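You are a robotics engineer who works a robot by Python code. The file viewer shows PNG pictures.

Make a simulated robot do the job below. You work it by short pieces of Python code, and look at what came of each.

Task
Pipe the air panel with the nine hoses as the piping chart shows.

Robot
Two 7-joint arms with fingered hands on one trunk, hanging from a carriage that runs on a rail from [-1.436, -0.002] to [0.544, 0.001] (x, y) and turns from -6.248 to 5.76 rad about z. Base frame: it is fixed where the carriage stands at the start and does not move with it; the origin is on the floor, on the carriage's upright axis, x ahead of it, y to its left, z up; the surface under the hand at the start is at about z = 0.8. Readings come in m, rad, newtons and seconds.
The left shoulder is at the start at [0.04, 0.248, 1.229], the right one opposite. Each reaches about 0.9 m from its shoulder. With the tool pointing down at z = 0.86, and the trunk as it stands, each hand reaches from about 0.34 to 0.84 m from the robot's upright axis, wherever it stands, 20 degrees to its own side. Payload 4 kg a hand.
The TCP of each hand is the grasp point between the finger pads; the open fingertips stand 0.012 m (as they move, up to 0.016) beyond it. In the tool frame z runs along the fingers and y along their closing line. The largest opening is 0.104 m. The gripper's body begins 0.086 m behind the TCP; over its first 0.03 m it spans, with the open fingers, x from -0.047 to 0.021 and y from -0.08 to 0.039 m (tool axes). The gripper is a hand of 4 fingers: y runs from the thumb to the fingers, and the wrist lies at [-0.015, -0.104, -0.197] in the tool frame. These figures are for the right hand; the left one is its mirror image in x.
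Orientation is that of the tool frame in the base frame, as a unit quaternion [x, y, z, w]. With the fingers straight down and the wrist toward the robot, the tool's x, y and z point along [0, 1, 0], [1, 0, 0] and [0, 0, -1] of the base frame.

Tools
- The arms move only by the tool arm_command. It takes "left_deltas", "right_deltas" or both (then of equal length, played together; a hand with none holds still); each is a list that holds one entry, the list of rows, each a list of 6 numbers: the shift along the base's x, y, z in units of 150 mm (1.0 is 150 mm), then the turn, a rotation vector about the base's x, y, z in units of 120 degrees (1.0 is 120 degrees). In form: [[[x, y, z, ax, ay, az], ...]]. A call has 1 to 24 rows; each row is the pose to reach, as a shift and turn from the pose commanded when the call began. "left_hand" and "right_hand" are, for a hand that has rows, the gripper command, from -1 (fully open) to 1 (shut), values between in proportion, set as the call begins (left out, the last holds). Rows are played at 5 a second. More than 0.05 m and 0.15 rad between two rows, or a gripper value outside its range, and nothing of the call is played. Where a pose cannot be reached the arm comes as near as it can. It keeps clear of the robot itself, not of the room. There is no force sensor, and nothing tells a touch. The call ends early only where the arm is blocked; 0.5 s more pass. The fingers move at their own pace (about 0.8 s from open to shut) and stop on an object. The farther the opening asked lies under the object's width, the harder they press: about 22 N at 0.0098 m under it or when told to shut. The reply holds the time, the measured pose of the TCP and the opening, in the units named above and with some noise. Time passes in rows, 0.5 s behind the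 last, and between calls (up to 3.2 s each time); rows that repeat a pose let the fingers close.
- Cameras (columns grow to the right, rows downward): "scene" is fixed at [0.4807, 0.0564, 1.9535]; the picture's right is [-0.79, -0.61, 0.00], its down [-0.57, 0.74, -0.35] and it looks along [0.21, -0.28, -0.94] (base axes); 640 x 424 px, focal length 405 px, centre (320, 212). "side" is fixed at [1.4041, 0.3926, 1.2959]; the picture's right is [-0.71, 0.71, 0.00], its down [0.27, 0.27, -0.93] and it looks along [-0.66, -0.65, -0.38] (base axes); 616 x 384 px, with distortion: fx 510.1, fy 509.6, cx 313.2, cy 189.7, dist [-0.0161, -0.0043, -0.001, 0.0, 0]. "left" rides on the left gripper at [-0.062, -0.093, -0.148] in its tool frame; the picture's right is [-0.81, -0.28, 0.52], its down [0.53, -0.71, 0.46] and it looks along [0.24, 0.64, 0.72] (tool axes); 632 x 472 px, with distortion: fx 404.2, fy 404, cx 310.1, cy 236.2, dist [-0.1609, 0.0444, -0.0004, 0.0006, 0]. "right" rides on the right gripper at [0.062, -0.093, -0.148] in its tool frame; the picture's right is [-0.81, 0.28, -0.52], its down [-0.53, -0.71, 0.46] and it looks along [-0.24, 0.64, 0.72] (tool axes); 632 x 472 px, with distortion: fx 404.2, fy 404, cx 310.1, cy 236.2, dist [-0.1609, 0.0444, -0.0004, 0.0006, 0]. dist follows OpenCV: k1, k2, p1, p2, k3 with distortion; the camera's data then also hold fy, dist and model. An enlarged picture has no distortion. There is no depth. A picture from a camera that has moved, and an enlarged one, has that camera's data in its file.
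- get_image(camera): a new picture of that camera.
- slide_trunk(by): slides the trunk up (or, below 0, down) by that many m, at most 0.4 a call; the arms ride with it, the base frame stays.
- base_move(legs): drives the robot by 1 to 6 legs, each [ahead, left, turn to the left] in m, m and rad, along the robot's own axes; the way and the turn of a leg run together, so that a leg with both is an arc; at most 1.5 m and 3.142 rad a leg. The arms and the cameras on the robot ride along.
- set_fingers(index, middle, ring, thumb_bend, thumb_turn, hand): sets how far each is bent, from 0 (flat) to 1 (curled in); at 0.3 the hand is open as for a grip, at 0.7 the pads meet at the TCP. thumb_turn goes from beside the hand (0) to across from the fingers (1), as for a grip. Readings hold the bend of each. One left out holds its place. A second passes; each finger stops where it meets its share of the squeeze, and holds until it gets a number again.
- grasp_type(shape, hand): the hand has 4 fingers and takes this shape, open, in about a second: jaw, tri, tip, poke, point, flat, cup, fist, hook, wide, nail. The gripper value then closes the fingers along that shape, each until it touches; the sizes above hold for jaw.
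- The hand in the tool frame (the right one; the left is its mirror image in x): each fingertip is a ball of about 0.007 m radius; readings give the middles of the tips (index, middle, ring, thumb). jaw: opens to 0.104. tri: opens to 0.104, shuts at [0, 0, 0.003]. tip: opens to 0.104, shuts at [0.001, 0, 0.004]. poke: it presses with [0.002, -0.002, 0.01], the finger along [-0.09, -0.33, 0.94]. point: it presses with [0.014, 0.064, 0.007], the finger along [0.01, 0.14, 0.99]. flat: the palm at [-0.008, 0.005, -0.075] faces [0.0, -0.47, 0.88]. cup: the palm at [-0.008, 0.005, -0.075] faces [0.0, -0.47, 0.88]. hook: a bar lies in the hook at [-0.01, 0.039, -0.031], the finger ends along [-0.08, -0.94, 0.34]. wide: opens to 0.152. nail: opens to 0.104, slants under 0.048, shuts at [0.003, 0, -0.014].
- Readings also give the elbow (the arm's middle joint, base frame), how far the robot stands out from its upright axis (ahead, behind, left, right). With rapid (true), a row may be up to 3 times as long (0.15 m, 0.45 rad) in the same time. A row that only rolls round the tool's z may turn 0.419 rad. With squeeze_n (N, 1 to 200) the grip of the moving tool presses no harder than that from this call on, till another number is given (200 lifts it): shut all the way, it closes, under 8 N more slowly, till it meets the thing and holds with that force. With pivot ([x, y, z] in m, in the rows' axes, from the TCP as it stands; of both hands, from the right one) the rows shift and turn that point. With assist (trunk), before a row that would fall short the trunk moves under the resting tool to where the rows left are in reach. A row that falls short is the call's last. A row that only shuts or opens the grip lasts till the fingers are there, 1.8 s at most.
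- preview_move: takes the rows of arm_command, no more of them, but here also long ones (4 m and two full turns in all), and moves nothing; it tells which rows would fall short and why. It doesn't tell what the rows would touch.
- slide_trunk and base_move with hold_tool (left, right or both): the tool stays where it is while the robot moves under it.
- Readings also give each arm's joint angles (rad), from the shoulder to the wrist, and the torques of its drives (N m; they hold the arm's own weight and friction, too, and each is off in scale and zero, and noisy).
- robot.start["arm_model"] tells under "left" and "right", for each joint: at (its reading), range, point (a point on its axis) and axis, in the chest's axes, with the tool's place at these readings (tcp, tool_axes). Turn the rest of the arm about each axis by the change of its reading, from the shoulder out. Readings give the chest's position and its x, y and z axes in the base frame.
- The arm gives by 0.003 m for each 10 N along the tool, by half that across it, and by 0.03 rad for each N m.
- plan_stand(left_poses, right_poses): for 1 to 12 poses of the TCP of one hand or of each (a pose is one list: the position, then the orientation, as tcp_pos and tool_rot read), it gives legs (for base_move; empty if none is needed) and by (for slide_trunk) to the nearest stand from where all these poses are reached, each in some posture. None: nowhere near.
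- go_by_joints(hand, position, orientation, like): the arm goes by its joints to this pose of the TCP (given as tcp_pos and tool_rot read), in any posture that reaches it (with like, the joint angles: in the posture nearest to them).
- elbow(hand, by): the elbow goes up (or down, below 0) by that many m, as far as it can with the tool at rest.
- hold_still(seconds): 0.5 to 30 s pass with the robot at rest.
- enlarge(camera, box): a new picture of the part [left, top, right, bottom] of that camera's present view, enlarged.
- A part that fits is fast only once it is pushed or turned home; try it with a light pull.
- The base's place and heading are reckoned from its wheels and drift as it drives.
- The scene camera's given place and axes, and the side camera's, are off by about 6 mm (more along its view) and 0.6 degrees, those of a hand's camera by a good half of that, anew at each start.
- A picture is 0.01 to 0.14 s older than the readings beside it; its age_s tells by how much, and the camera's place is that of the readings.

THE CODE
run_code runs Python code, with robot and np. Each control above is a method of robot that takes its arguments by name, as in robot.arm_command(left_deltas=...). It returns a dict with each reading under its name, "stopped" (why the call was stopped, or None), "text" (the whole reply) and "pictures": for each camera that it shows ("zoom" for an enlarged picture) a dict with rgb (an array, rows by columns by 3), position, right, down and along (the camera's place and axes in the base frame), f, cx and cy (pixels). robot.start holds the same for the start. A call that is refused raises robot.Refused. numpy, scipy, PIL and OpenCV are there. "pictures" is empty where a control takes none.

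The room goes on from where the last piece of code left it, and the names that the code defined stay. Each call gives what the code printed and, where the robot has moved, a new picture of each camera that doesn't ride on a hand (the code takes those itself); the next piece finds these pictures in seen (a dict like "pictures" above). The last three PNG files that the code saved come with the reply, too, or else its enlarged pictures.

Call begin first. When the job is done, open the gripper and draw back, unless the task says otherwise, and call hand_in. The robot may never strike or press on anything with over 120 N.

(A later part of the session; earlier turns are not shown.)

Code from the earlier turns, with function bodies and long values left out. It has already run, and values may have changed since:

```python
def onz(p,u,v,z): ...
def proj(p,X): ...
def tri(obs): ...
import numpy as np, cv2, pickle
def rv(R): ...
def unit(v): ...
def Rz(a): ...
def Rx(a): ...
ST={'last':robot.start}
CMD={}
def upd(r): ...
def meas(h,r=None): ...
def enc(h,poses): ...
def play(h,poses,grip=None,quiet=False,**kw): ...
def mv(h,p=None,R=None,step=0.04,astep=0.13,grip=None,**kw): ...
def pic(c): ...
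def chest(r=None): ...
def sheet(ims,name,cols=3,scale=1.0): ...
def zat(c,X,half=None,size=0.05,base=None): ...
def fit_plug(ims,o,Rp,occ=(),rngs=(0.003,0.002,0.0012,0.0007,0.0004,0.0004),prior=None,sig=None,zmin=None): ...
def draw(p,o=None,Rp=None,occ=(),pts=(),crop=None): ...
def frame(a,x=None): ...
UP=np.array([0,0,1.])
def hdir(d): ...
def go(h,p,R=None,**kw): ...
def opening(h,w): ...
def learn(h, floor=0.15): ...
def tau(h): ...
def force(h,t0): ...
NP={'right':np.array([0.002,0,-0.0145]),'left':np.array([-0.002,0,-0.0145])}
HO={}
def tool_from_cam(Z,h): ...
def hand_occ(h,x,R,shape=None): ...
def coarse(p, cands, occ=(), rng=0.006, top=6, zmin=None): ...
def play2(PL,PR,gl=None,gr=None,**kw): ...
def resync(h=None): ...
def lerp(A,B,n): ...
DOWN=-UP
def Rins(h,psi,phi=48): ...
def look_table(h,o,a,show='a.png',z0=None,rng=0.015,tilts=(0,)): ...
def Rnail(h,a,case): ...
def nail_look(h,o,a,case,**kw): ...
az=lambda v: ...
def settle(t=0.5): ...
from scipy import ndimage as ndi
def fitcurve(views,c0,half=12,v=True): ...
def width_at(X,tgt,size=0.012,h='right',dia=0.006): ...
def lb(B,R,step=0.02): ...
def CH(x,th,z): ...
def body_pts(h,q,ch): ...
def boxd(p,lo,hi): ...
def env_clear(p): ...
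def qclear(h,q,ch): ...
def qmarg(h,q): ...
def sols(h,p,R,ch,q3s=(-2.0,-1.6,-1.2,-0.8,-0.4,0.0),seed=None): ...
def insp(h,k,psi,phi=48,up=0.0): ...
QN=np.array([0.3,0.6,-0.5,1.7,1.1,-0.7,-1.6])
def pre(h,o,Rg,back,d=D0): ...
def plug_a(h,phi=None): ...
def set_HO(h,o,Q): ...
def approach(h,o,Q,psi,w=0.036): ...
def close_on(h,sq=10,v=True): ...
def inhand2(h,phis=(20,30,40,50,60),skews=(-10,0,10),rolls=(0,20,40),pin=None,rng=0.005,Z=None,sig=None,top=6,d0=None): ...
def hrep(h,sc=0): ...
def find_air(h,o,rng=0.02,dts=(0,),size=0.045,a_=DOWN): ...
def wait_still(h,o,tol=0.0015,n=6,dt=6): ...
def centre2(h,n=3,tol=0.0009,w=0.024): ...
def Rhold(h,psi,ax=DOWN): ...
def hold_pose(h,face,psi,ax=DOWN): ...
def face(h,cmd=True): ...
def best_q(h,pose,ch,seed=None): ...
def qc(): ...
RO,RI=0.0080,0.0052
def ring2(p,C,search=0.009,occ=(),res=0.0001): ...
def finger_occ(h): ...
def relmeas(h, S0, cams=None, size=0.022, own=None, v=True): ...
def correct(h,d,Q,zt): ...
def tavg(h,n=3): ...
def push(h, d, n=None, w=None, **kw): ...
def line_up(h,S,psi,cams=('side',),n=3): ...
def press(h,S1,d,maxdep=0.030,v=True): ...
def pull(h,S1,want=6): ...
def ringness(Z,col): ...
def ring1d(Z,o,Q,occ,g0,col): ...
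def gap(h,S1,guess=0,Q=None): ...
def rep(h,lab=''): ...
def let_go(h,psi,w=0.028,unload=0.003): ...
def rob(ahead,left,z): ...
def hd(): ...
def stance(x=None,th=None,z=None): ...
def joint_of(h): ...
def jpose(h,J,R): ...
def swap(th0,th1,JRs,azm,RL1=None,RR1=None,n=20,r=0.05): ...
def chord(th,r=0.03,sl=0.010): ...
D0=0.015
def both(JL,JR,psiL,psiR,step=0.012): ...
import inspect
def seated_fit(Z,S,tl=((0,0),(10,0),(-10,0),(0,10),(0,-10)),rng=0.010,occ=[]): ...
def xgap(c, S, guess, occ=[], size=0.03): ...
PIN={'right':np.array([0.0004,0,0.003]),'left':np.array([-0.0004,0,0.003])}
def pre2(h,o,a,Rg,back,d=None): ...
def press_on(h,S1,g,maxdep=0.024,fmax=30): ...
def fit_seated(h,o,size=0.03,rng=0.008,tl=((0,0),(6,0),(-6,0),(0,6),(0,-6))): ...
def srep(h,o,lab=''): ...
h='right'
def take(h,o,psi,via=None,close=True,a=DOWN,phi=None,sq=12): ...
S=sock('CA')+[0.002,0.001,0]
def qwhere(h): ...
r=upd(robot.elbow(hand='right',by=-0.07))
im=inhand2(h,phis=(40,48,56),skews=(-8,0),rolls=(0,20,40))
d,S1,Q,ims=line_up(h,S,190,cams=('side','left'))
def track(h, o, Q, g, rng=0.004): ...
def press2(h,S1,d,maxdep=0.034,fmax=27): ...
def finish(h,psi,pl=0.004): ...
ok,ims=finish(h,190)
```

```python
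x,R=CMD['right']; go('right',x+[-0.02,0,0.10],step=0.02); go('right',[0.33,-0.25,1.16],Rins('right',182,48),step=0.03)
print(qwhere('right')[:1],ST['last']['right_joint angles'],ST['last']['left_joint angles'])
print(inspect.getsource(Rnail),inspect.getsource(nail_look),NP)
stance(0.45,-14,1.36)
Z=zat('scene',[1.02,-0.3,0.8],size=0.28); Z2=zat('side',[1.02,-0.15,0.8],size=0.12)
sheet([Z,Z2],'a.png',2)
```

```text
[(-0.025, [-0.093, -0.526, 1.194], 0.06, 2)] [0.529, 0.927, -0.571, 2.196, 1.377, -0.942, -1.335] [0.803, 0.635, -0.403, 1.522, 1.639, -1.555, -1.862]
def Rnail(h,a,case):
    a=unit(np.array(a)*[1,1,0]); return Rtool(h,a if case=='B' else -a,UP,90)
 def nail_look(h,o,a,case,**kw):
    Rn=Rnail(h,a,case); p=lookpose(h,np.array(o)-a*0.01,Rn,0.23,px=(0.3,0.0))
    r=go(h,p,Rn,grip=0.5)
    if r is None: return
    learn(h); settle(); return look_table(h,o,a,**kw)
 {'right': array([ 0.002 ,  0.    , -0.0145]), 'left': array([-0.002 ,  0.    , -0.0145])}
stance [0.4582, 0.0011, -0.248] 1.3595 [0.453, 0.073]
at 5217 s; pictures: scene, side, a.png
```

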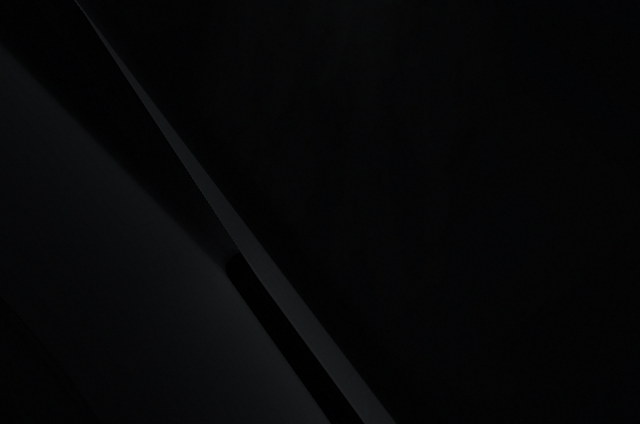

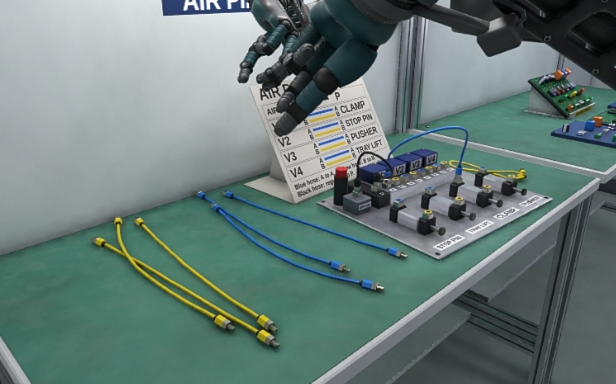

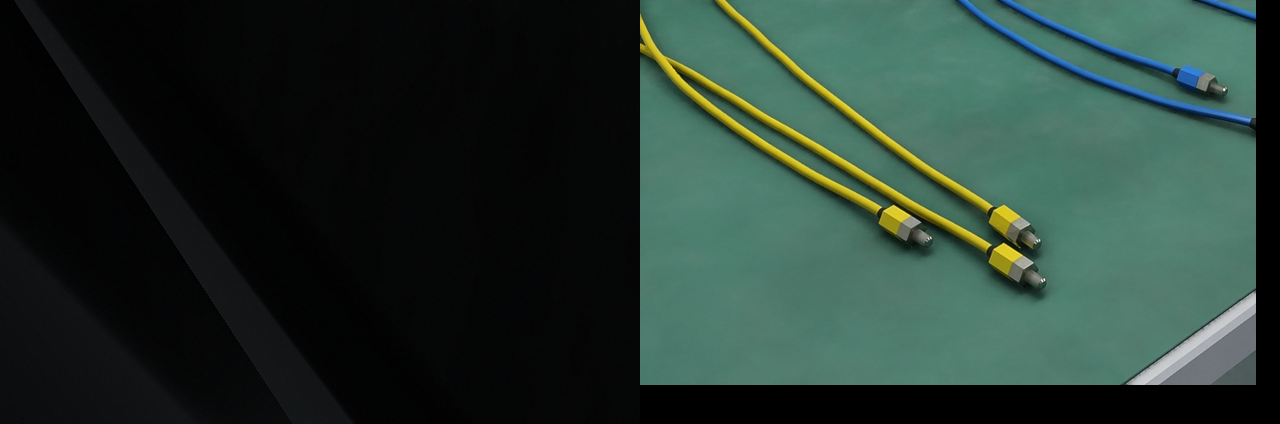

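```python
r=upd(robot.elbow(hand='right',by=-0.12)); resync('right'); print(r['right_joint angles'],r['right_elbow'])
for nm,f_,j_ in (('Y2',(388,236),(350,211)),('Y3',(388,274),(348,250)),('Y4',(277,231),(239,211))):
    o=onz(Z2,*f_,0.807); j=onz(Z2,*j_,0.805); print(nm,o,round(az(o-j)),round(np.linalg.norm(o-j),3))
o=onz(Z2,388,236,0.807); a=unit((o-onz(Z2,350,211,0.806))*[1,1,0])
r=upd(robot.grasp_type(shape='nail',hand='left'))
Rn=Rnail('left',a,'A'); g=o-a*0.016-Rn@NP['left']; g[2]=0.806-0.0145+0.029
print(best_q('left',(g,Rn),chest(),ST['last']['left_joint angles']),g,Rn@NP['left'])
```

```text
[0.271, 0.367, -0.141, 2.196, 1.107, -1.466, -1.529] [0.5162, -0.3847, 1.0745]
Y2 [ 0.9909 -0.11    0.807 ] 88 0.037
Y3 [ 1.0135 -0.0837  0.807 ] 92 0.035
Y4 [ 1.0348 -0.1603  0.807 ] 95 0.035
([0.16, -0.37, -0.24, 1.24, -0.72, -0.98, 0.71], np.float64(0.0), 0.03, 0.121) [ 0.9907 -0.124   0.8205] [-0.     -0.002   0.0145]
at 5220 s; pictures: scene, side
```

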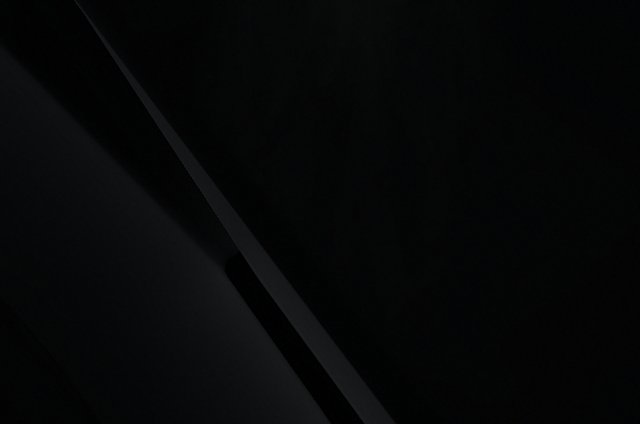

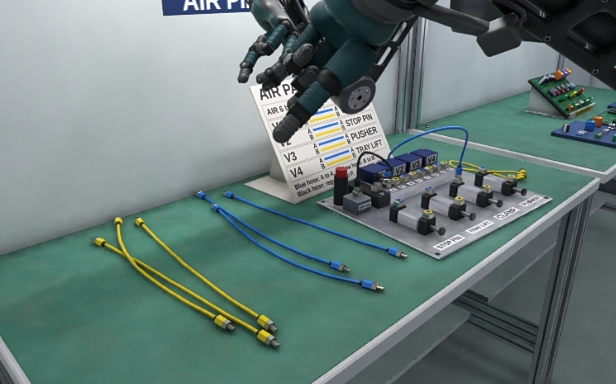

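```python
stance(None,-22,1.33)
def hover(h,o,a,case='A',up=0.045):
    Rn=Rnail(h,a,case); g=o-a*0.016-Rn@NP[h]; g[2]=0.806-0.0145+up
    r=go(h,g+UP*0.10,Rn,step=0.035,grip=opening(h,0.03))
    if r is None or r['bad']: raise RuntimeError('hover')
    r=go(h,g,Rn,step=0.02); learn(h); settle(0.6); learn(h); print(r[h+'_joint angles'],qc(),r[h+'_opening'])
    return look_table(h,o,a,z0=0.807,show=None)
o1,Q1,s,im=hover('left',o,a)
sheet([im,pic('left')],'a.png',2)
```

```text
stance [0.4551, -0.0005, -0.383] 1.3305 [0.397, 0.103]
[0.346, 0.197, -0.771, 1.531, -0.209, -1.367, 1.155] [0.136, 0.103] 0.0313
plug [ 0.9904 -0.1118  0.8068] moved [-0.4 -1.8 -0.2] axis [0.02 1.   0.02] corner tilt -1 score 0.87
at 5229 s; pictures: scene, side, a.png
```

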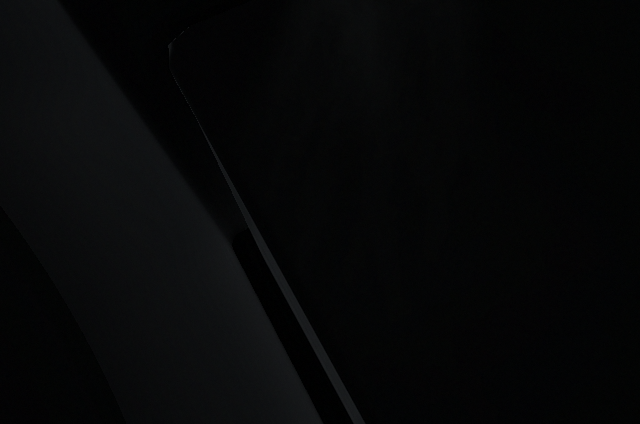

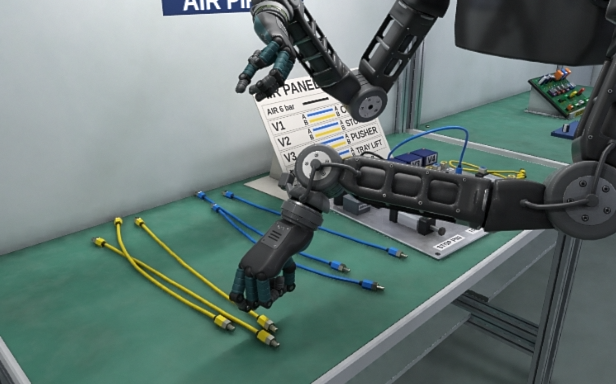

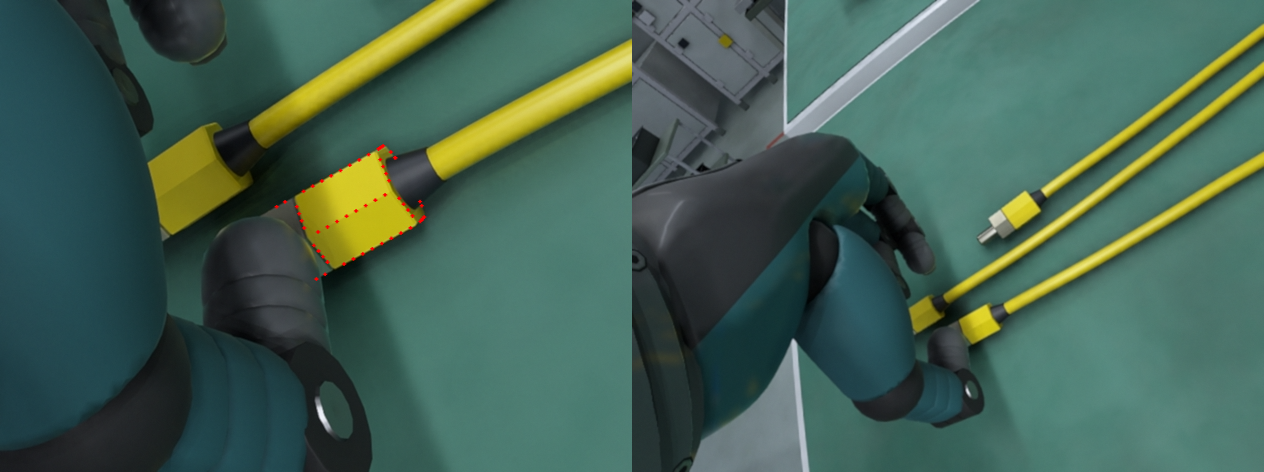

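```python
def touch_down(h,zmin,F0=3.0,stp=0.0015,t0=None):
    t0=tau(h) if t0 is None else t0; F=np.zeros(3)
    while CMD[h][0][2]-stp>=zmin-1e-6:
        push(h,DOWN*stp,n=1); F=force(h,t0)
        if F[2]>F0: break
    return F
h='left'; x,R=CMD[h]
mv(h,x+UP*0.02,step=0.01); r=play(h,[CMD[h]]*4,grip=opening(h,0.062)); ft=np.array(r['left_fingertips']); print(ft)
a=unit(Q1[:,2]*[1,1,0]); e_=np.cross(a,UP)   # east of the plug
tip=o1-a*0.017+e_*0.0145; tip[2]=0.826
mv(h,tip-R@ft[0],step=0.006); settle(0.5); t0=tau(h); mv(h,CMD[h][0]+DOWN*0.010,step=0.004); F=touch_down(h,CMD[h][0][2]-0.006,t0=t0); print(F,(meas(h)[0]+R@ft[0]))
out=[zat('left',o1,size=0.05),zat('side',o1,size=0.06)]
if F[2]>3: push(h,UP*0.0015,n=1)
mv(h,CMD[h][0]-e_*0.04,step=0.005); mv(h,CMD[h][0]+e_*0.004+UP*0.03,step=0.008)
out+=[pic('left'),zat('side',o1,size=0.08)]
sheet(out,'a.png',2)
```

```text
[[-0.0009  0.0404 -0.001 ]
 [ 0.0089 -0.0044 -0.0478]
 [ 0.0249 -0.0071 -0.0556]
 [-0.0004 -0.0408 -0.0021]]
[0.0913 0.3198 1.2312] [ 1.0048 -0.1276  0.8089]
at 5240 s; pictures: scene, side, a.png
```

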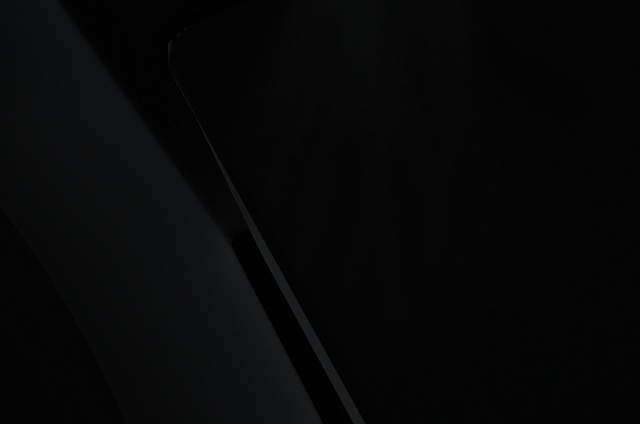

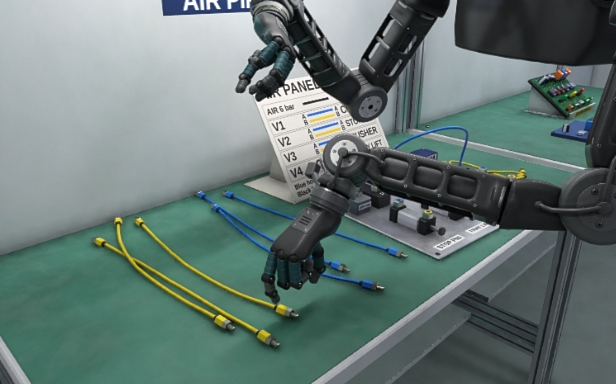

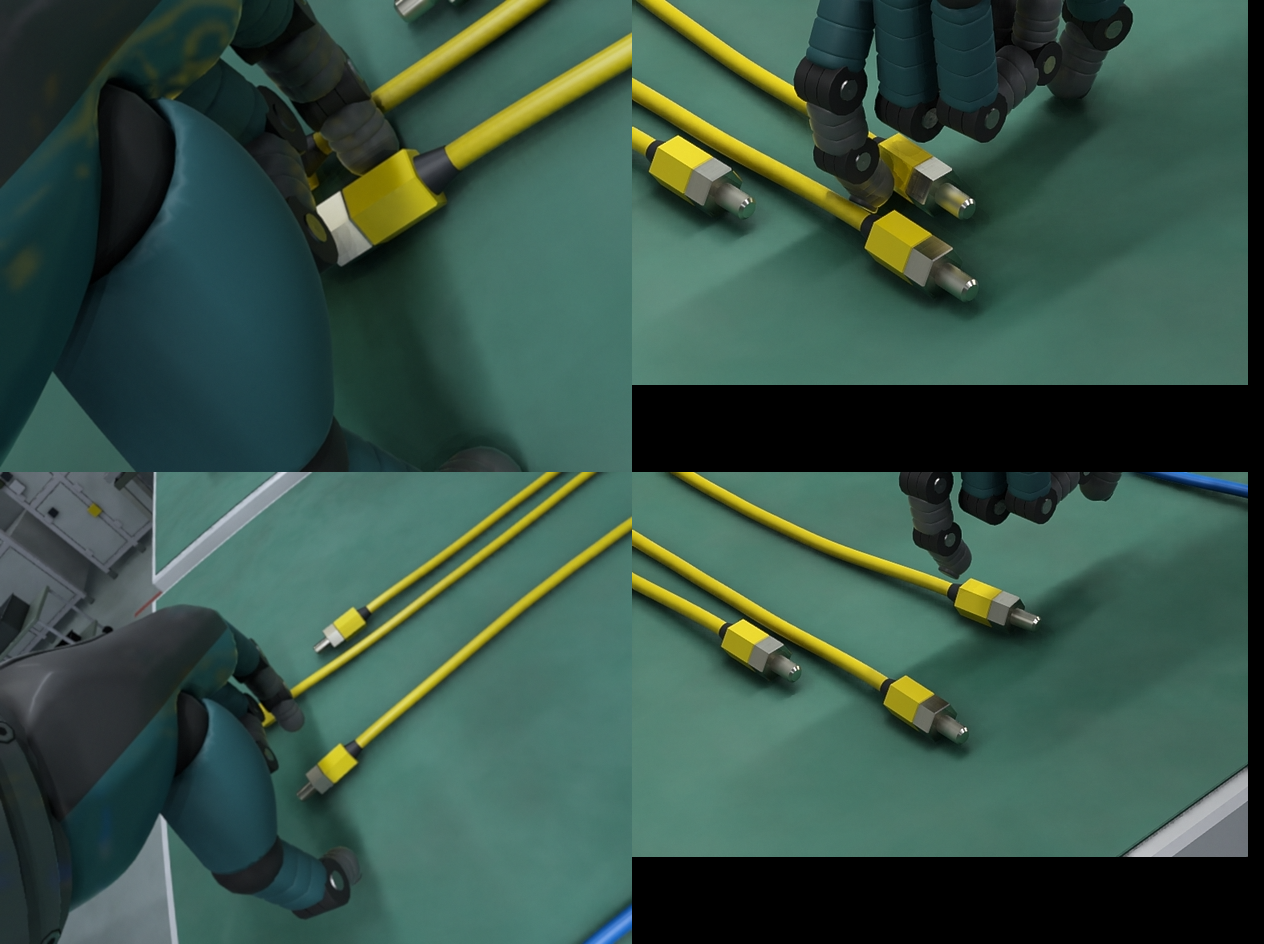

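```python
def pick(h,o,Q,case='A',d=0.016,lift=0.03,w=0.026):
    a=Q[:,2]; Rn=Rnail(h,a,case); c=o-a*d; g=c-Rn@NP[h]; g[2]=0.806-0.0145
    mv(h,g+UP*0.03,Rn,step=0.012,astep=0.08,grip=opening(h,w)); learn(h); mv(h,g+UP*0.010,step=0.008); settle(0.5); learn(h); t0=tau(h)
    push(h,DOWN*0.005,n=2); F=touch_down(h,g[2]-0.0016,F0=4,t0=t0); z=CMD[h][0][2]-g[2]
    push(h,[0,0,0],n=5,squeeze_n=6,**{h+'_hand':1.0}); settle(); o1=ST['last'][h+'_opening']
    push(h,UP*0.014,n=4); push(h,[0,0,0],n=2,squeeze_n=200,**{h+'_hand':1.0}); mv(h,CMD[h][0]+UP*(lift-0.014),step=0.008); settle()
    print('pick F',np.round(F,1),'dz',round(z*1000,1),'opening',o1,ST['last'][h+'_opening'])
    HO[h]=(NP[h]+[0,0,0.002]+Rn.T@a*d,Rn.T@Q)
Z2=out[3]; o=onz(Z2,1017-632,614-472,0.807); a=unit((o-onz(Z2,950-632,591-472,0.806))*[1,1,0]); print(o,az(a))
Rn=Rnail(h,a,'A'); g=o-a*0.016-Rn@NP[h]; g[2]=0.806-0.0145+0.04
go(h,g,Rn,step=0.012,grip=opening(h,0.04)); learn(h); settle(0.6); learn(h)
o1,Q1,s,im=look_table(h,o,a,z0=0.807,show=None)
if s>0.7:
    pick(h,o1,Q1); sheet([im,zat('left',o1+UP*0.03,size=0.04),zat('side',o1+UP*0.03,size=0.06)],'a.png',2)
```

```text
[ 0.9461 -0.1137  0.807 ] 104.0
plug [ 0.9465 -0.1165  0.8064] moved [ 0.4 -2.7 -0.6] axis [-0.22  0.98  0.02] corner tilt -1 score 0.87
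pick F [-4.   5.3 11.2] dz -1.1 opening 0.0124 0.0056
at 5252 s; pictures: scene, side, a.png
```

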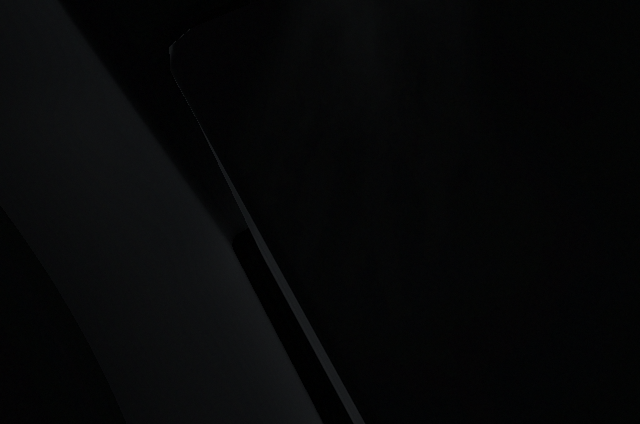

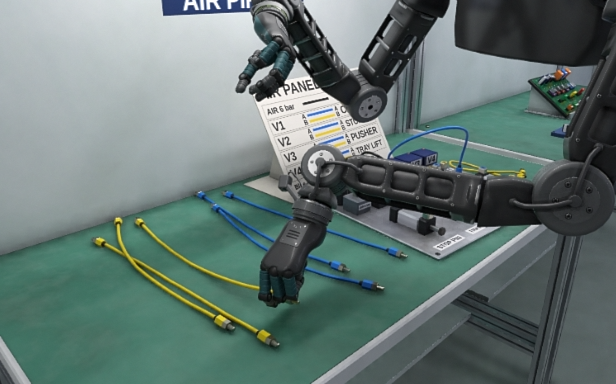

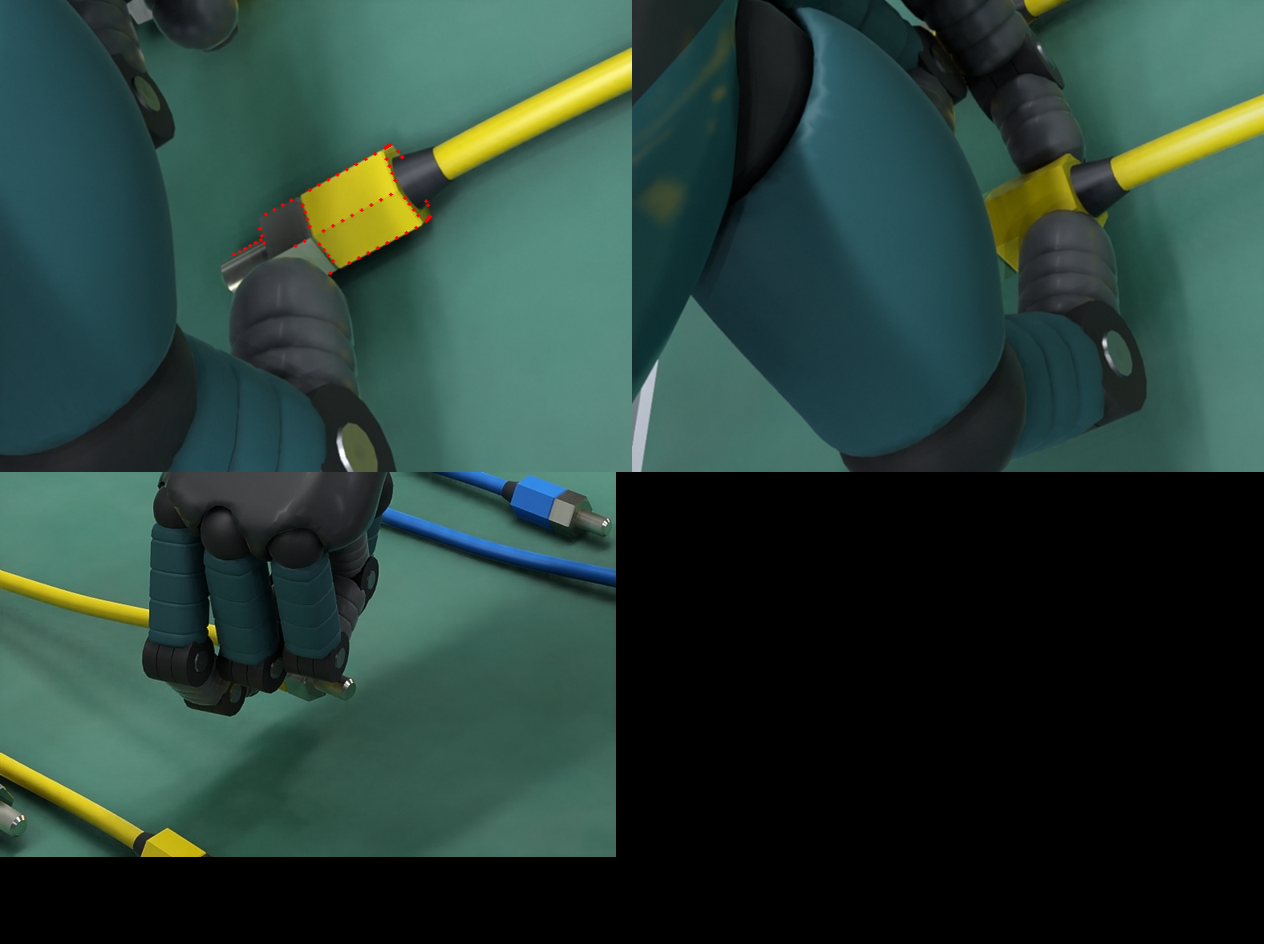

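```python
def lift_hose(bx,Rn):
    X=bx+0.56; R1=Rn@Rx(-35)
    for p,k,st in (([X,-0.21,1.06],0.3,0.025),([X,-0.27,1.22],0.7,0.02),([X,-0.265,1.30],0.9,0.006),([X,-0.26,1.365],1,0.008)):
        r=go('left',p,Rn@Rx(-35*k),step=st)
        if r is None or r['bad']: raise RuntimeError('lift')
    print(r['left_joint angles'],r['left_opening'],qc())
stance(0.40,-14,1.45)
r=go('right',[0.73,-0.35,1.16],Rins('right',182,48),step=0.03); print(r['right_joint angles'],qwhere('right')[:1],CMD['left'][0])
lift_hose(0.40,Rnail('left',hdir(95),'A')); settle(2)
o=joint_of('left')+DOWN*0.4695; print(o)
sheet([zat('side',o+UP*0.2,size=0.3),zat('side',o,size=0.06),zat('left',CMD['left'][0],size=0.05),pic('right')],'a.png',2)
```

```text
stance [0.4027, -0.0009, -0.253] 1.4495 [0.238, 0.164]
[-0.312, 0.44, 0.36, 2.295, 1.405, -1.431, -1.953] [(0.142, [0.599, -0.458, 1.305], 0.055, 5)] [ 0.9086 -0.061   0.9384]
[1.578, -0.106, -1.529, 1.4, 0.318, -1.84, 1.618] 0.0061 [0.294, 0.14]
[ 0.9547 -0.2795  0.9055]
at 5273 s; pictures: scene, side, a.png
```

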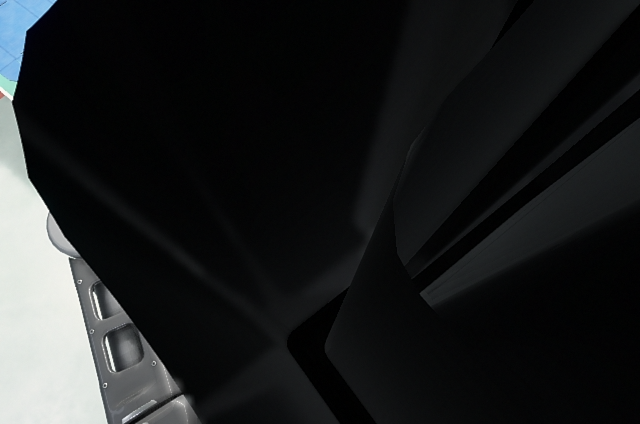

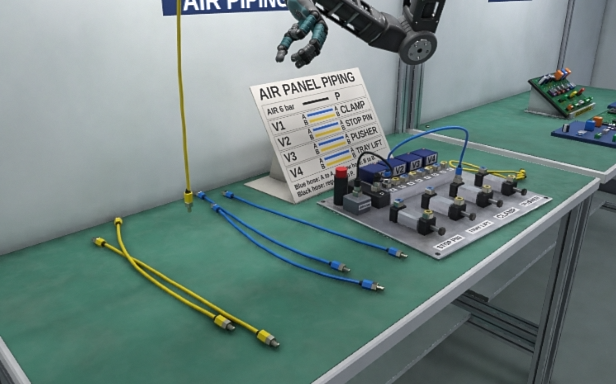

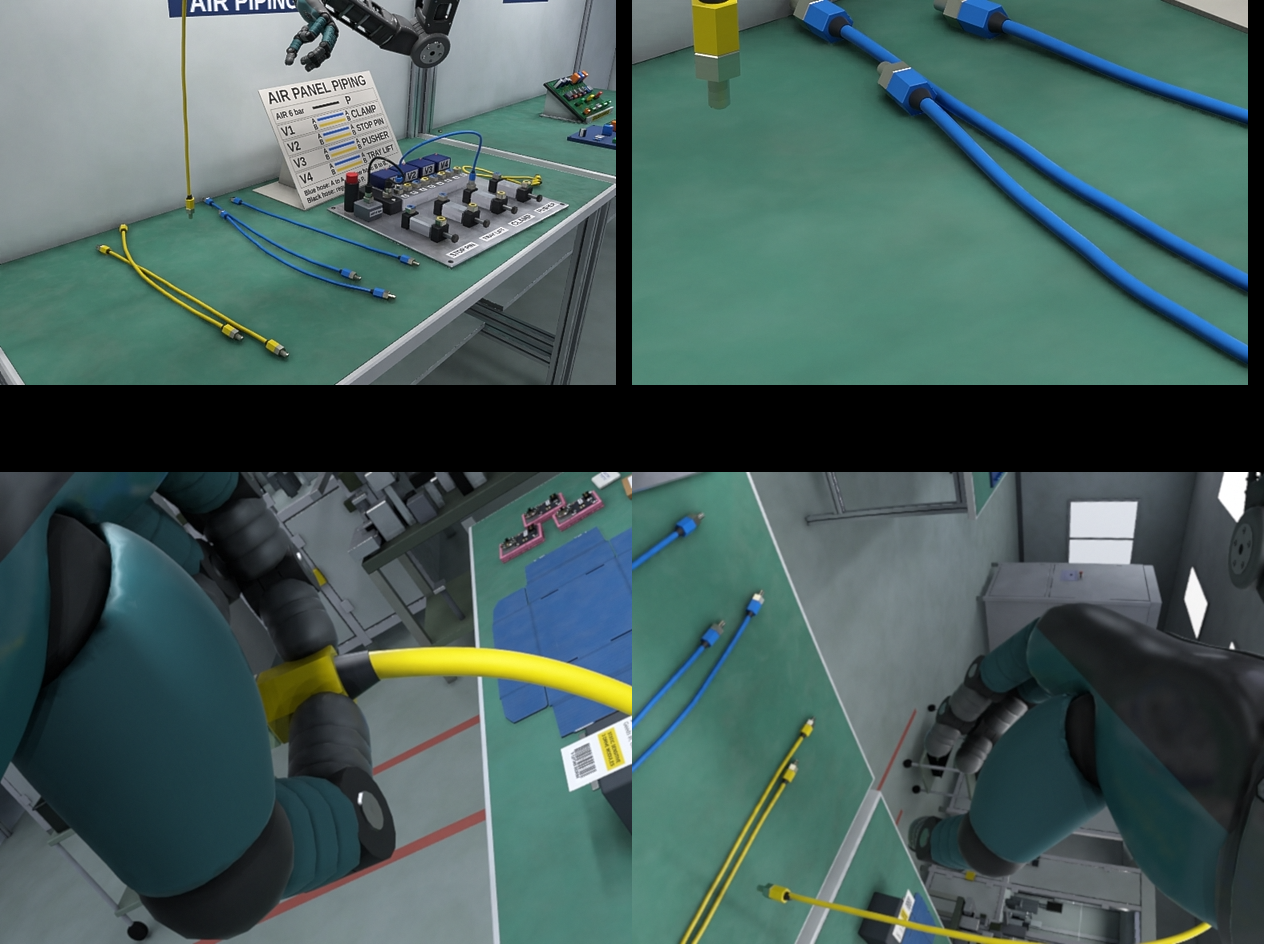

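```python
def blob_plug(p,X,col,size=0.09):
    # thickest spot of the hose colour near X in picture p (the plug body), as a pixel
    im=p['rgb'].astype(float); r_,g_,b_=im[...,0],im[...,1],im[...,2]
    m=((r_>1.7*b_+15)&(g_>1.6*b_+15)&(r_>0.85*g_)) if col=='B' else ((b_>1.9*r_+15)&(b_>1.25*g_)&(b_>70))
    dt=ndi.distance_transform_edt(ndi.binary_closing(m,iterations=1)); u,v=proj(p,X); dist=np.linalg.norm(X-p['position']); sc=p['f']/dist
    V,U=np.mgrid[:dt.shape[0],:dt.shape[1]]; k=np.hypot(U-u,V-v)<size*sc
    d2=ndi.gaussian_filter(dt,max(1,0.002*sc))*k; j,i=np.unravel_index(d2.argmax(),d2.shape); return (i,j),dt[j,i]/sc
def locate(h,o,col,size=0.08,n=3,cams=None):
    out=[]
    for k in range(n):
        obs=[]
        for c in cams or ('side',h):
            Z=zat(c,o+UP*0.018,size=size); uv,r_=blob_plug(Z,o+UP*0.018,col,size); obs.append((Z,*uv))
        X,e=tri(obs); print(' ',np.round(X,4),e); 
        if max(e)<0.012: out.append(X)
        if k<n-1: settle(0.5+0.15*k)
    ims=[]
    for Z,u,v in obs: im=Z['rgb'].astype(np.uint8).copy(); cv2.circle(im,(int(u),int(v)),4,(255,0,0),-1); ims.append(im)
    return ((np.max(out,0)+np.min(out,0))/2+DOWN*0.018 if out else None),ims
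ST['col']='B'
o2,ims=locate('right',np.array([0.955,-0.325,0.925]),'B',0.07); print(o2); sheet(ims,'a.png',2)
```

```text
[ 0.9753 -0.3541  0.9387] [0.0014, 0.0014]
  [ 0.968  -0.3533  0.9385] [0.0055, 0.0055]
  [ 0.9651 -0.3472  0.9379] [0.0036, 0.0036]
[ 0.9702 -0.3507  0.9203]
at 5278 s; pictures: scene, side, a.png
```

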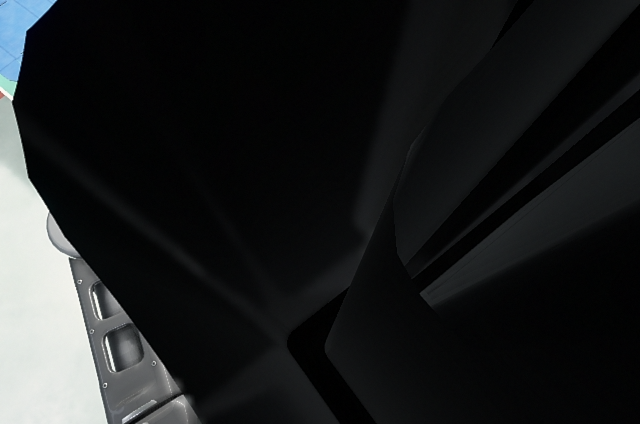

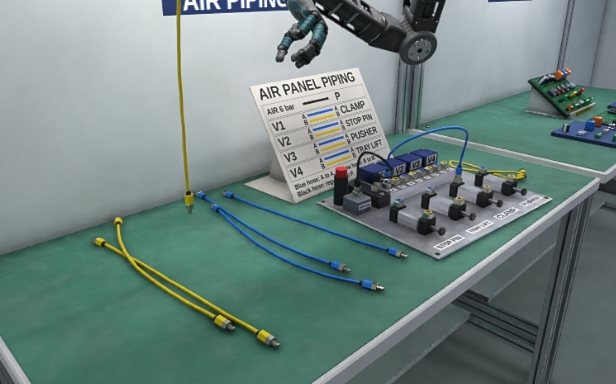

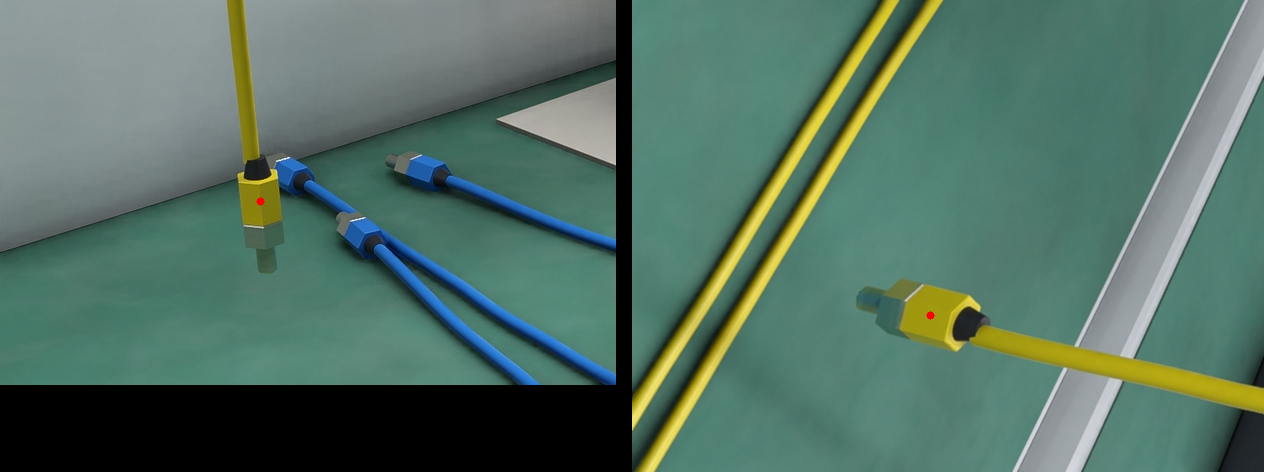

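```python
def tilted(psi,t): return unit(DOWN*np.cos(np.radians(t))+hdir(psi)*np.sin(np.radians(t)))
HOs=dict(HO); HO['right']=(PIN['right']+plug_a('right',48)*D0,frame(plug_a('right',48),np.array([0,1.,0])))
ch=chest(); qr=QN
print('take',[best_q('right',(o2,Rins('right',p_,50)),ch) for p_ in (185,215,240)])
for J,ps_,t in (([0.82,-0.36,1.10],220,15),([0.84,-0.32,1.22],220,22),([0.86,-0.29,1.31],220,25)):
    b=best_q('right',jpose('right',J,Rhold('right',ps_,tilted(ps_,t))),ch,qr); qr=b[0]; print('R',J,b)
ql=ST['last']['left_joint angles']
for J,y_,t in (([1.03,-0.20,1.33],75,-30),([1.08,-0.10,1.13],55,-15),([1.04,-0.12,1.02],55,-5),([0.96,-0.19,0.98],55,0)):
    b=best_q('left',jpose('left',J,Rnail('left',hdir(y_),'A')@Rx(t)),ch,ql); ql=b[0]; print('L',J,b)
print('Ltake',[best_q('left',(np.array([0.92,-0.23,0.92]),Rins('left',p_,50)),ch) for p_ in (120,150,180)])
HO.update(HOs)
```

```text
take [([0.54, 0.43, -0.61, 0.85, 1.83, -0.9, -2.72], np.float64(0.0002), 0.29, 0.109), ([0.73, 0.29, -0.44, 0.54, 1.51, -1.39, -2.97], np.float64(0.0389), 0.03, 0.109), ([1.44, 0.83, -2.11, 1.54, 2.83, -0.84, -2.97], np.float64(0.2313), 0.03, 0.072)]
R [0.82, -0.36, 1.1] ([0.56, 0.86, -0.64, 1.51, 1.82, -1.56, -2.37], np.float64(0.0), 0.45, 0.082)
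R [0.84, -0.32, 1.22] ([0.81, 0.8, -0.66, 1.62, 1.84, -1.73, -1.99], np.float64(0.0), 0.28, 0.084)
R [0.86, -0.29, 1.31] ([1.03, 0.69, -0.68, 1.57, 1.88, -1.85, -1.77], np.float64(0.0), 0.16, 0.101)
L [1.03, -0.2, 1.33] ([1.51, 0.35, -1.53, 1.66, 0.37, -1.33, 1.44], np.float64(0.0001), 0.68, 0.427)
L [1.08, -0.1, 1.13] ([1.35, 0.58, -1.71, 1.44, 0.63, -0.61, 1.04], np.float64(0.0), 0.85, 0.4)
L [1.04, -0.12, 1.02] ([1.24, 0.42, -1.78, 1.26, 0.7, -0.61, 1.01], np.float64(0.0), 0.78, 0.303)
L [0.96, -0.19, 0.98] ([1.16, 0.23, -1.79, 1.23, 0.63, -0.76, 1.13], np.float64(0.0), 0.64, 0.268)
Ltake [([0.63, 0.02, -0.82, 0.74, 1.63, -0.95, -2.72], np.float64(0.0001), 0.28, 0.143), ([0.42, 0.1, -0.87, 1.14, 1.08, -0.45, -1.92], np.float64(0.0001), 0.5, 0.143), ([0.13, -0.25, -0.49, 1.17, -0.21, -0.38, -1.05], np.float64(0.0), 0.15, 0.143)]
at 5278 s; pictures: none, as the robot has not moved
```

```python
ok,out=take('right',o2,180,via=[-0.03,-0.02,0.08],phi=49); print(ok,ST['last']['right_joint angles'])
sheet(out+[zat('side',o2,size=0.1)],'a.png',2)
```

```text
[0.201, 0.271, -0.042, 1.37, 1.234, -1.129, -2.372] [0.294, 0.121]
air [ 0.9713 -0.3466  0.9211] moved [1.1 4.1 0.9] [ 0.02  0.02 -1.  ] score 0.72 corner az 0
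spread [0.2 0.2 0.1]
psi 181 o [ 0.9712 -0.3467  0.9211] [ 0.02  0.01 -1.  ]
right pinch pt [-2.5 -2.5  0.5] tip [17.7 -2.4 18.3] phi 48.6 skew 0.1 roll(30=flat) 38 score 0.89
right pinch pt [0.7 0.9 2.7] tip [21.2  0.7 20.3] phi 49.3 skew -0.4 roll(30=flat) 38 score 0.86
opening 0.0078 [[0.0083, 0.0118, 0.0043], [-0.0093, 0.0101, 0.0031], [-0.0249, -0.0044, -0.065], [0.0, -0.0103, 0.0019]]
right pinch pt [ 0.3 -1.6  3.7] tip [17.2 -4.5 24.6] phi 39.1 skew -6.2 roll(30=flat) 43 score 0.8
True [0.372, 0.229, -0.103, 1.044, 1.302, -1.052, -2.541]
at 5297 s; pictures: scene, side, a.png
```

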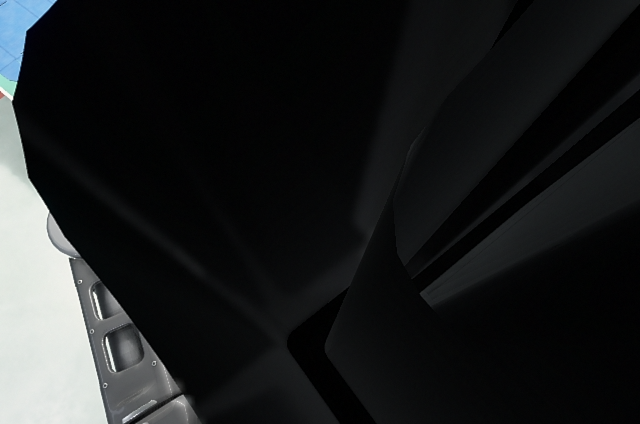

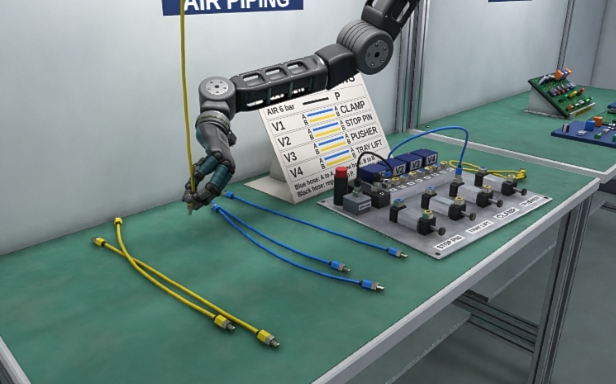

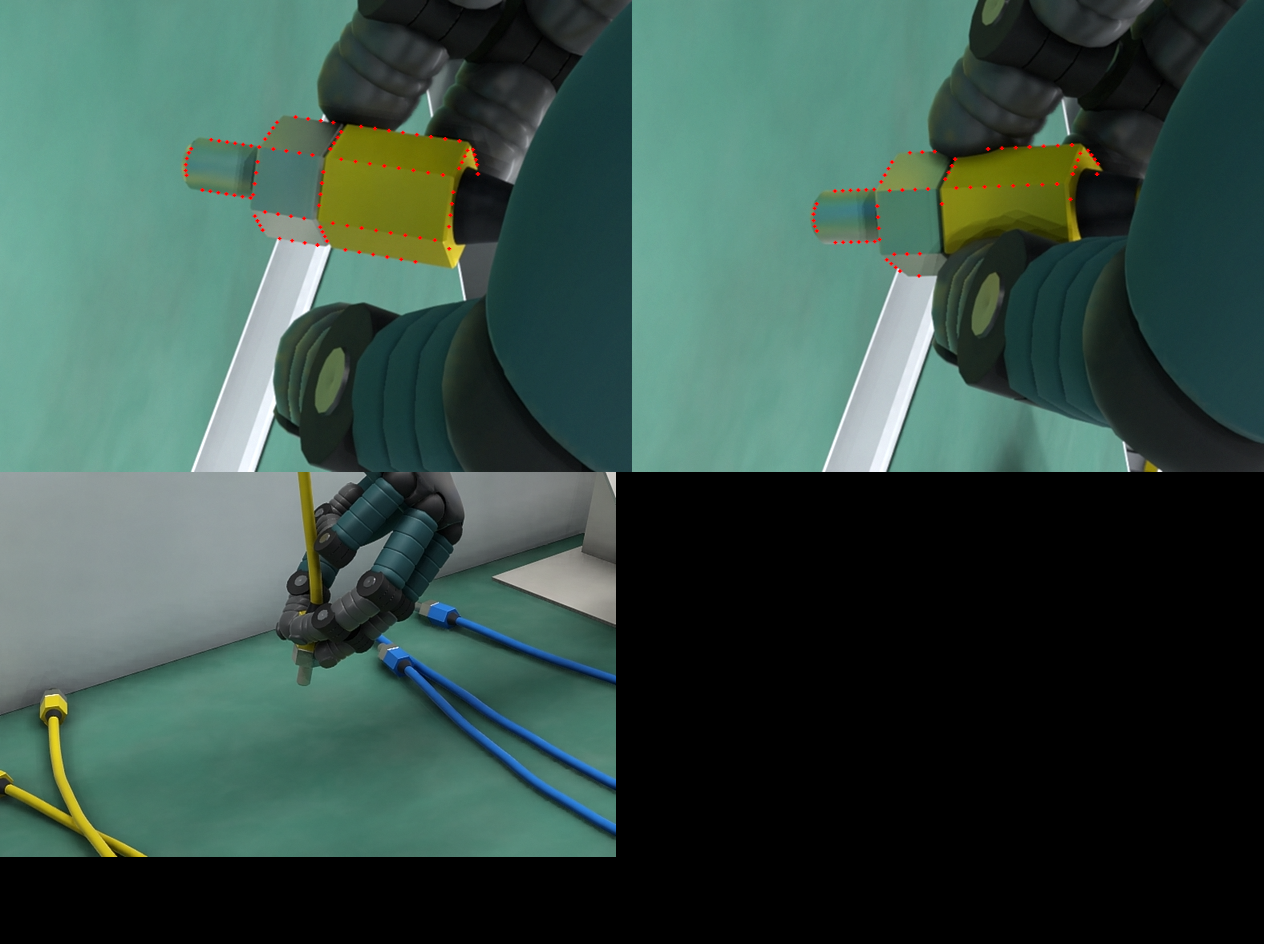

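```python
def path2(W,step=0.025,astep=0.10):
    PL=[];PR=[]; cl,cr=CMD['left'],CMD['right']; KL=[];KR=[]
    for L,R_ in W:
        n=int(np.ceil(max(np.linalg.norm(L[0]-cl[0])/step,np.linalg.norm(R_[0]-cr[0])/step,np.linalg.norm(rv(L[1]@cl[1].T))/astep,np.linalg.norm(rv(R_[1]@cr[1].T))/astep,1)))
        PL+=lerp(cl,L,n); PR+=lerp(cr,R_,n); cl,cr=L,R_; KL.append(L); KR.append(R_)
    t=robot.preview_move(left_deltas=[enc('left',KL)],right_deltas=[enc('right',KR)])['text']
    if not t.startswith('every'): print(t[:600]); raise RuntimeError('path2 unreachable')
    r=play2(PL,PR)
    if r['bad']: raise RuntimeError('path2')
    return r
SW=[([0.52,-0.36,1.01],195,8,[0.62,-0.21,1.335],78,-30),([0.45,-0.365,1.06],208,14,[0.67,-0.13,1.24],62,-22),([0.42,-0.36,1.12],215,18,[0.68,-0.10,1.13],55,-12),([0.44,-0.32,1.22],215,22,[0.64,-0.12,1.03],55,-5),([0.46,-0.29,1.305],215,25,[0.56,-0.19,1.0],55,0)]
def swap2(bx,rows=SW):
    dx=np.array([bx,0,0]); return path2([(jpose('left',dx+JL,Rnail('left',hdir(y_),'A')@Rx(t2)),jpose('right',dx+JR,Rhold('right',p_,tilted(p_,t1)))) for JR,p_,t1,JL,y_,t2 in rows])
r=swap2(0.40); print(r['left_joint angles'],r['right_joint angles'],qc(),r['right_fingertips'],r['left_opening'])
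im=inhand2('right',phis=(30,38,46,54),skews=(-8,0),rolls=(0,20,40))
sheet([im,pic('left'),pic('right'),zat('side',[0.93,-0.22,1.1],size=0.22)],'a.png',2)
```

```text
[1.176, 0.253, -1.758, 1.281, 0.649, -0.805, 1.11] [1.012, 0.686, -0.672, 1.6, 1.834, -1.806, -1.477] [0.287, 0.101] [[0.008, 0.0114, 0.0049], [-0.0091, 0.0081, 0.0034], [-0.0254, -0.0038, -0.0657], [-0.0013, -0.0101, 0.002]] 0.0055
right pinch pt [ 2.  -1.4  2. ] tip [17.3 -6.5 23.6] phi 35.4 skew -10.9 roll(30=flat) 41 score 0.88
at 5307 s; pictures: scene, side, a.png
```

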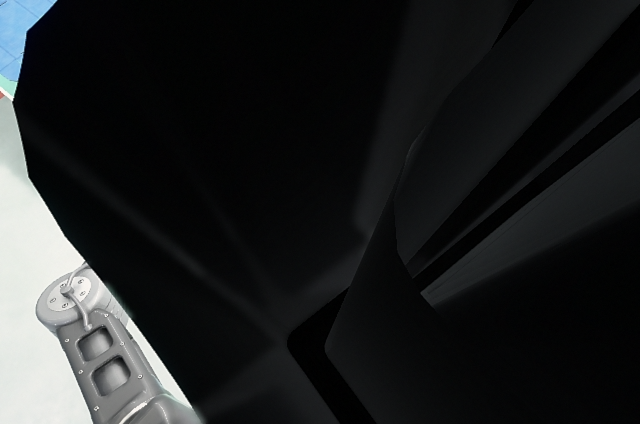

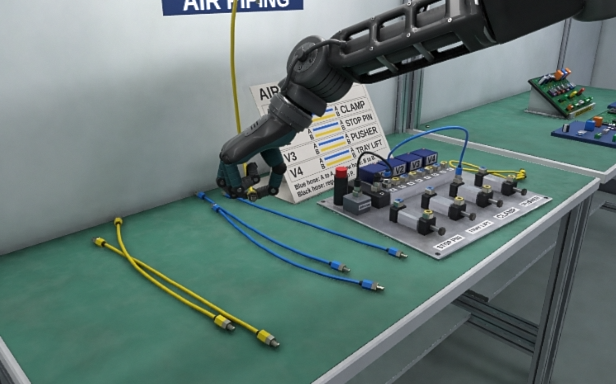

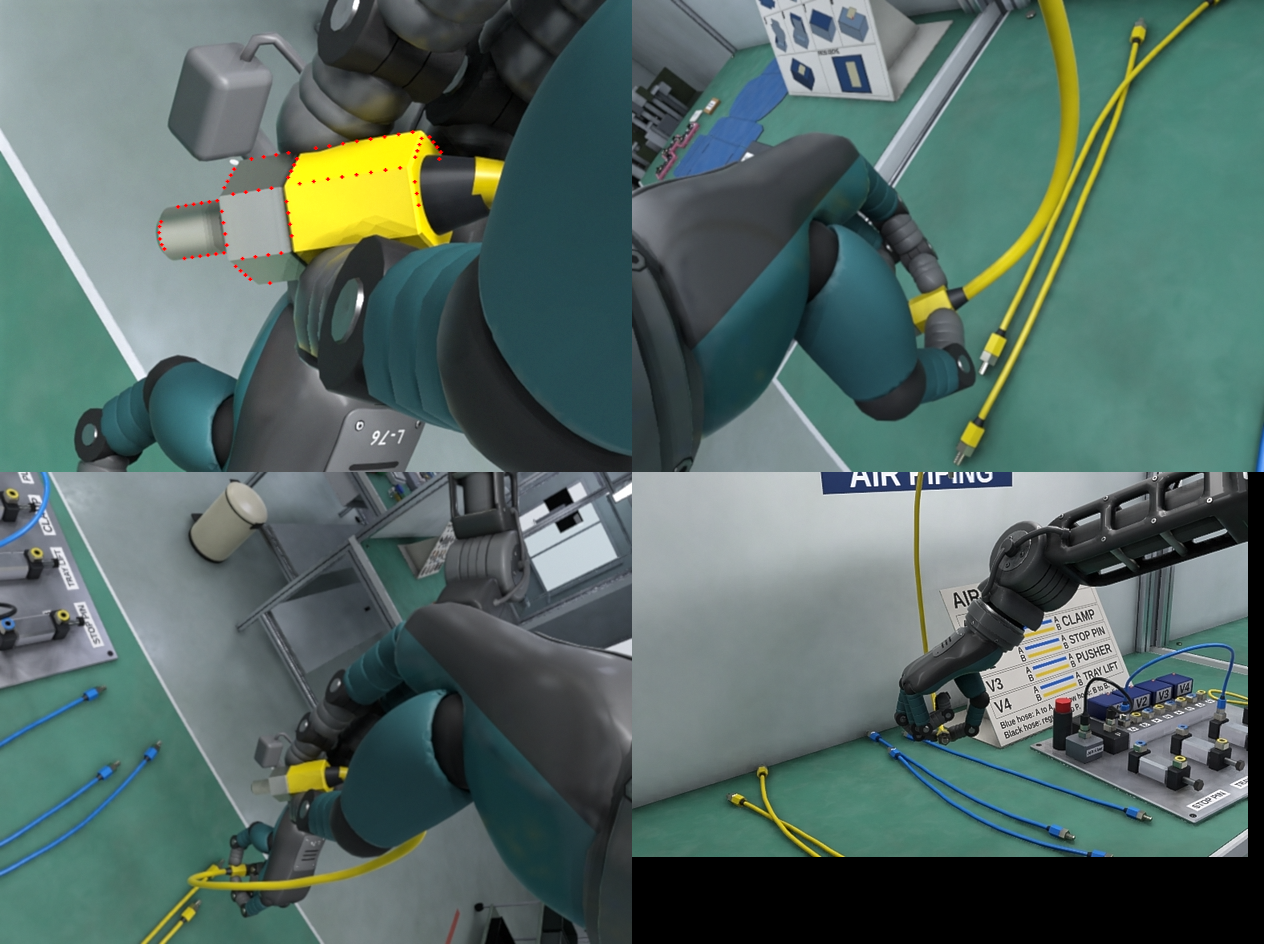

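```python
play('right',[CMD['right']],grip=1.0,squeeze_n=7)
def release_left():
    h='left'; x,R=CMD[h]; play(h,[CMD[h]]*4,grip=opening(h,0.045))
    mv(h,x+hdir(70)*0.06+UP*0.02,step=0.02)
    r=go(h,x+[-0.10,0.13,0.06],Rins(h,150,50),step=0.035,astep=0.14)
    if r is None or r['bad']: raise RuntimeError('release')
    upd(robot.grasp_type(shape='tip',hand=h)); print(ST['last']['left_joint angles'],ST['last']['left_elbow'])
release_left()
o=joint_of('right')+hdir(35)*0.09+DOWN*0.39
o2,ims=locate('left',o,'B',0.08,n=2); print(o2,o,ST['last']['right_fingertips'])
sheet(ims+[pic('right')],'a.png',2)
```

```text
[1.307, 0.909, -2.063, 2.018, -0.374, -0.206, 0.457] [0.7626, 0.4131, 1.3799]
  [ 0.9318 -0.1894  0.9276] [0.0058, 0.0058]
  [ 0.9131 -0.2488  0.9153] [0.0022, 0.0022]
[ 0.9225 -0.2191  0.9035] [ 0.9301 -0.2383  0.9166] [[0.0087, 0.0131, 0.0047], [-0.0093, 0.0073, 0.0031], [-0.0254, -0.0038, -0.0657], [-0.0004, -0.0097, 0.0028]]
at 5316 s; pictures: scene, side, a.png
```

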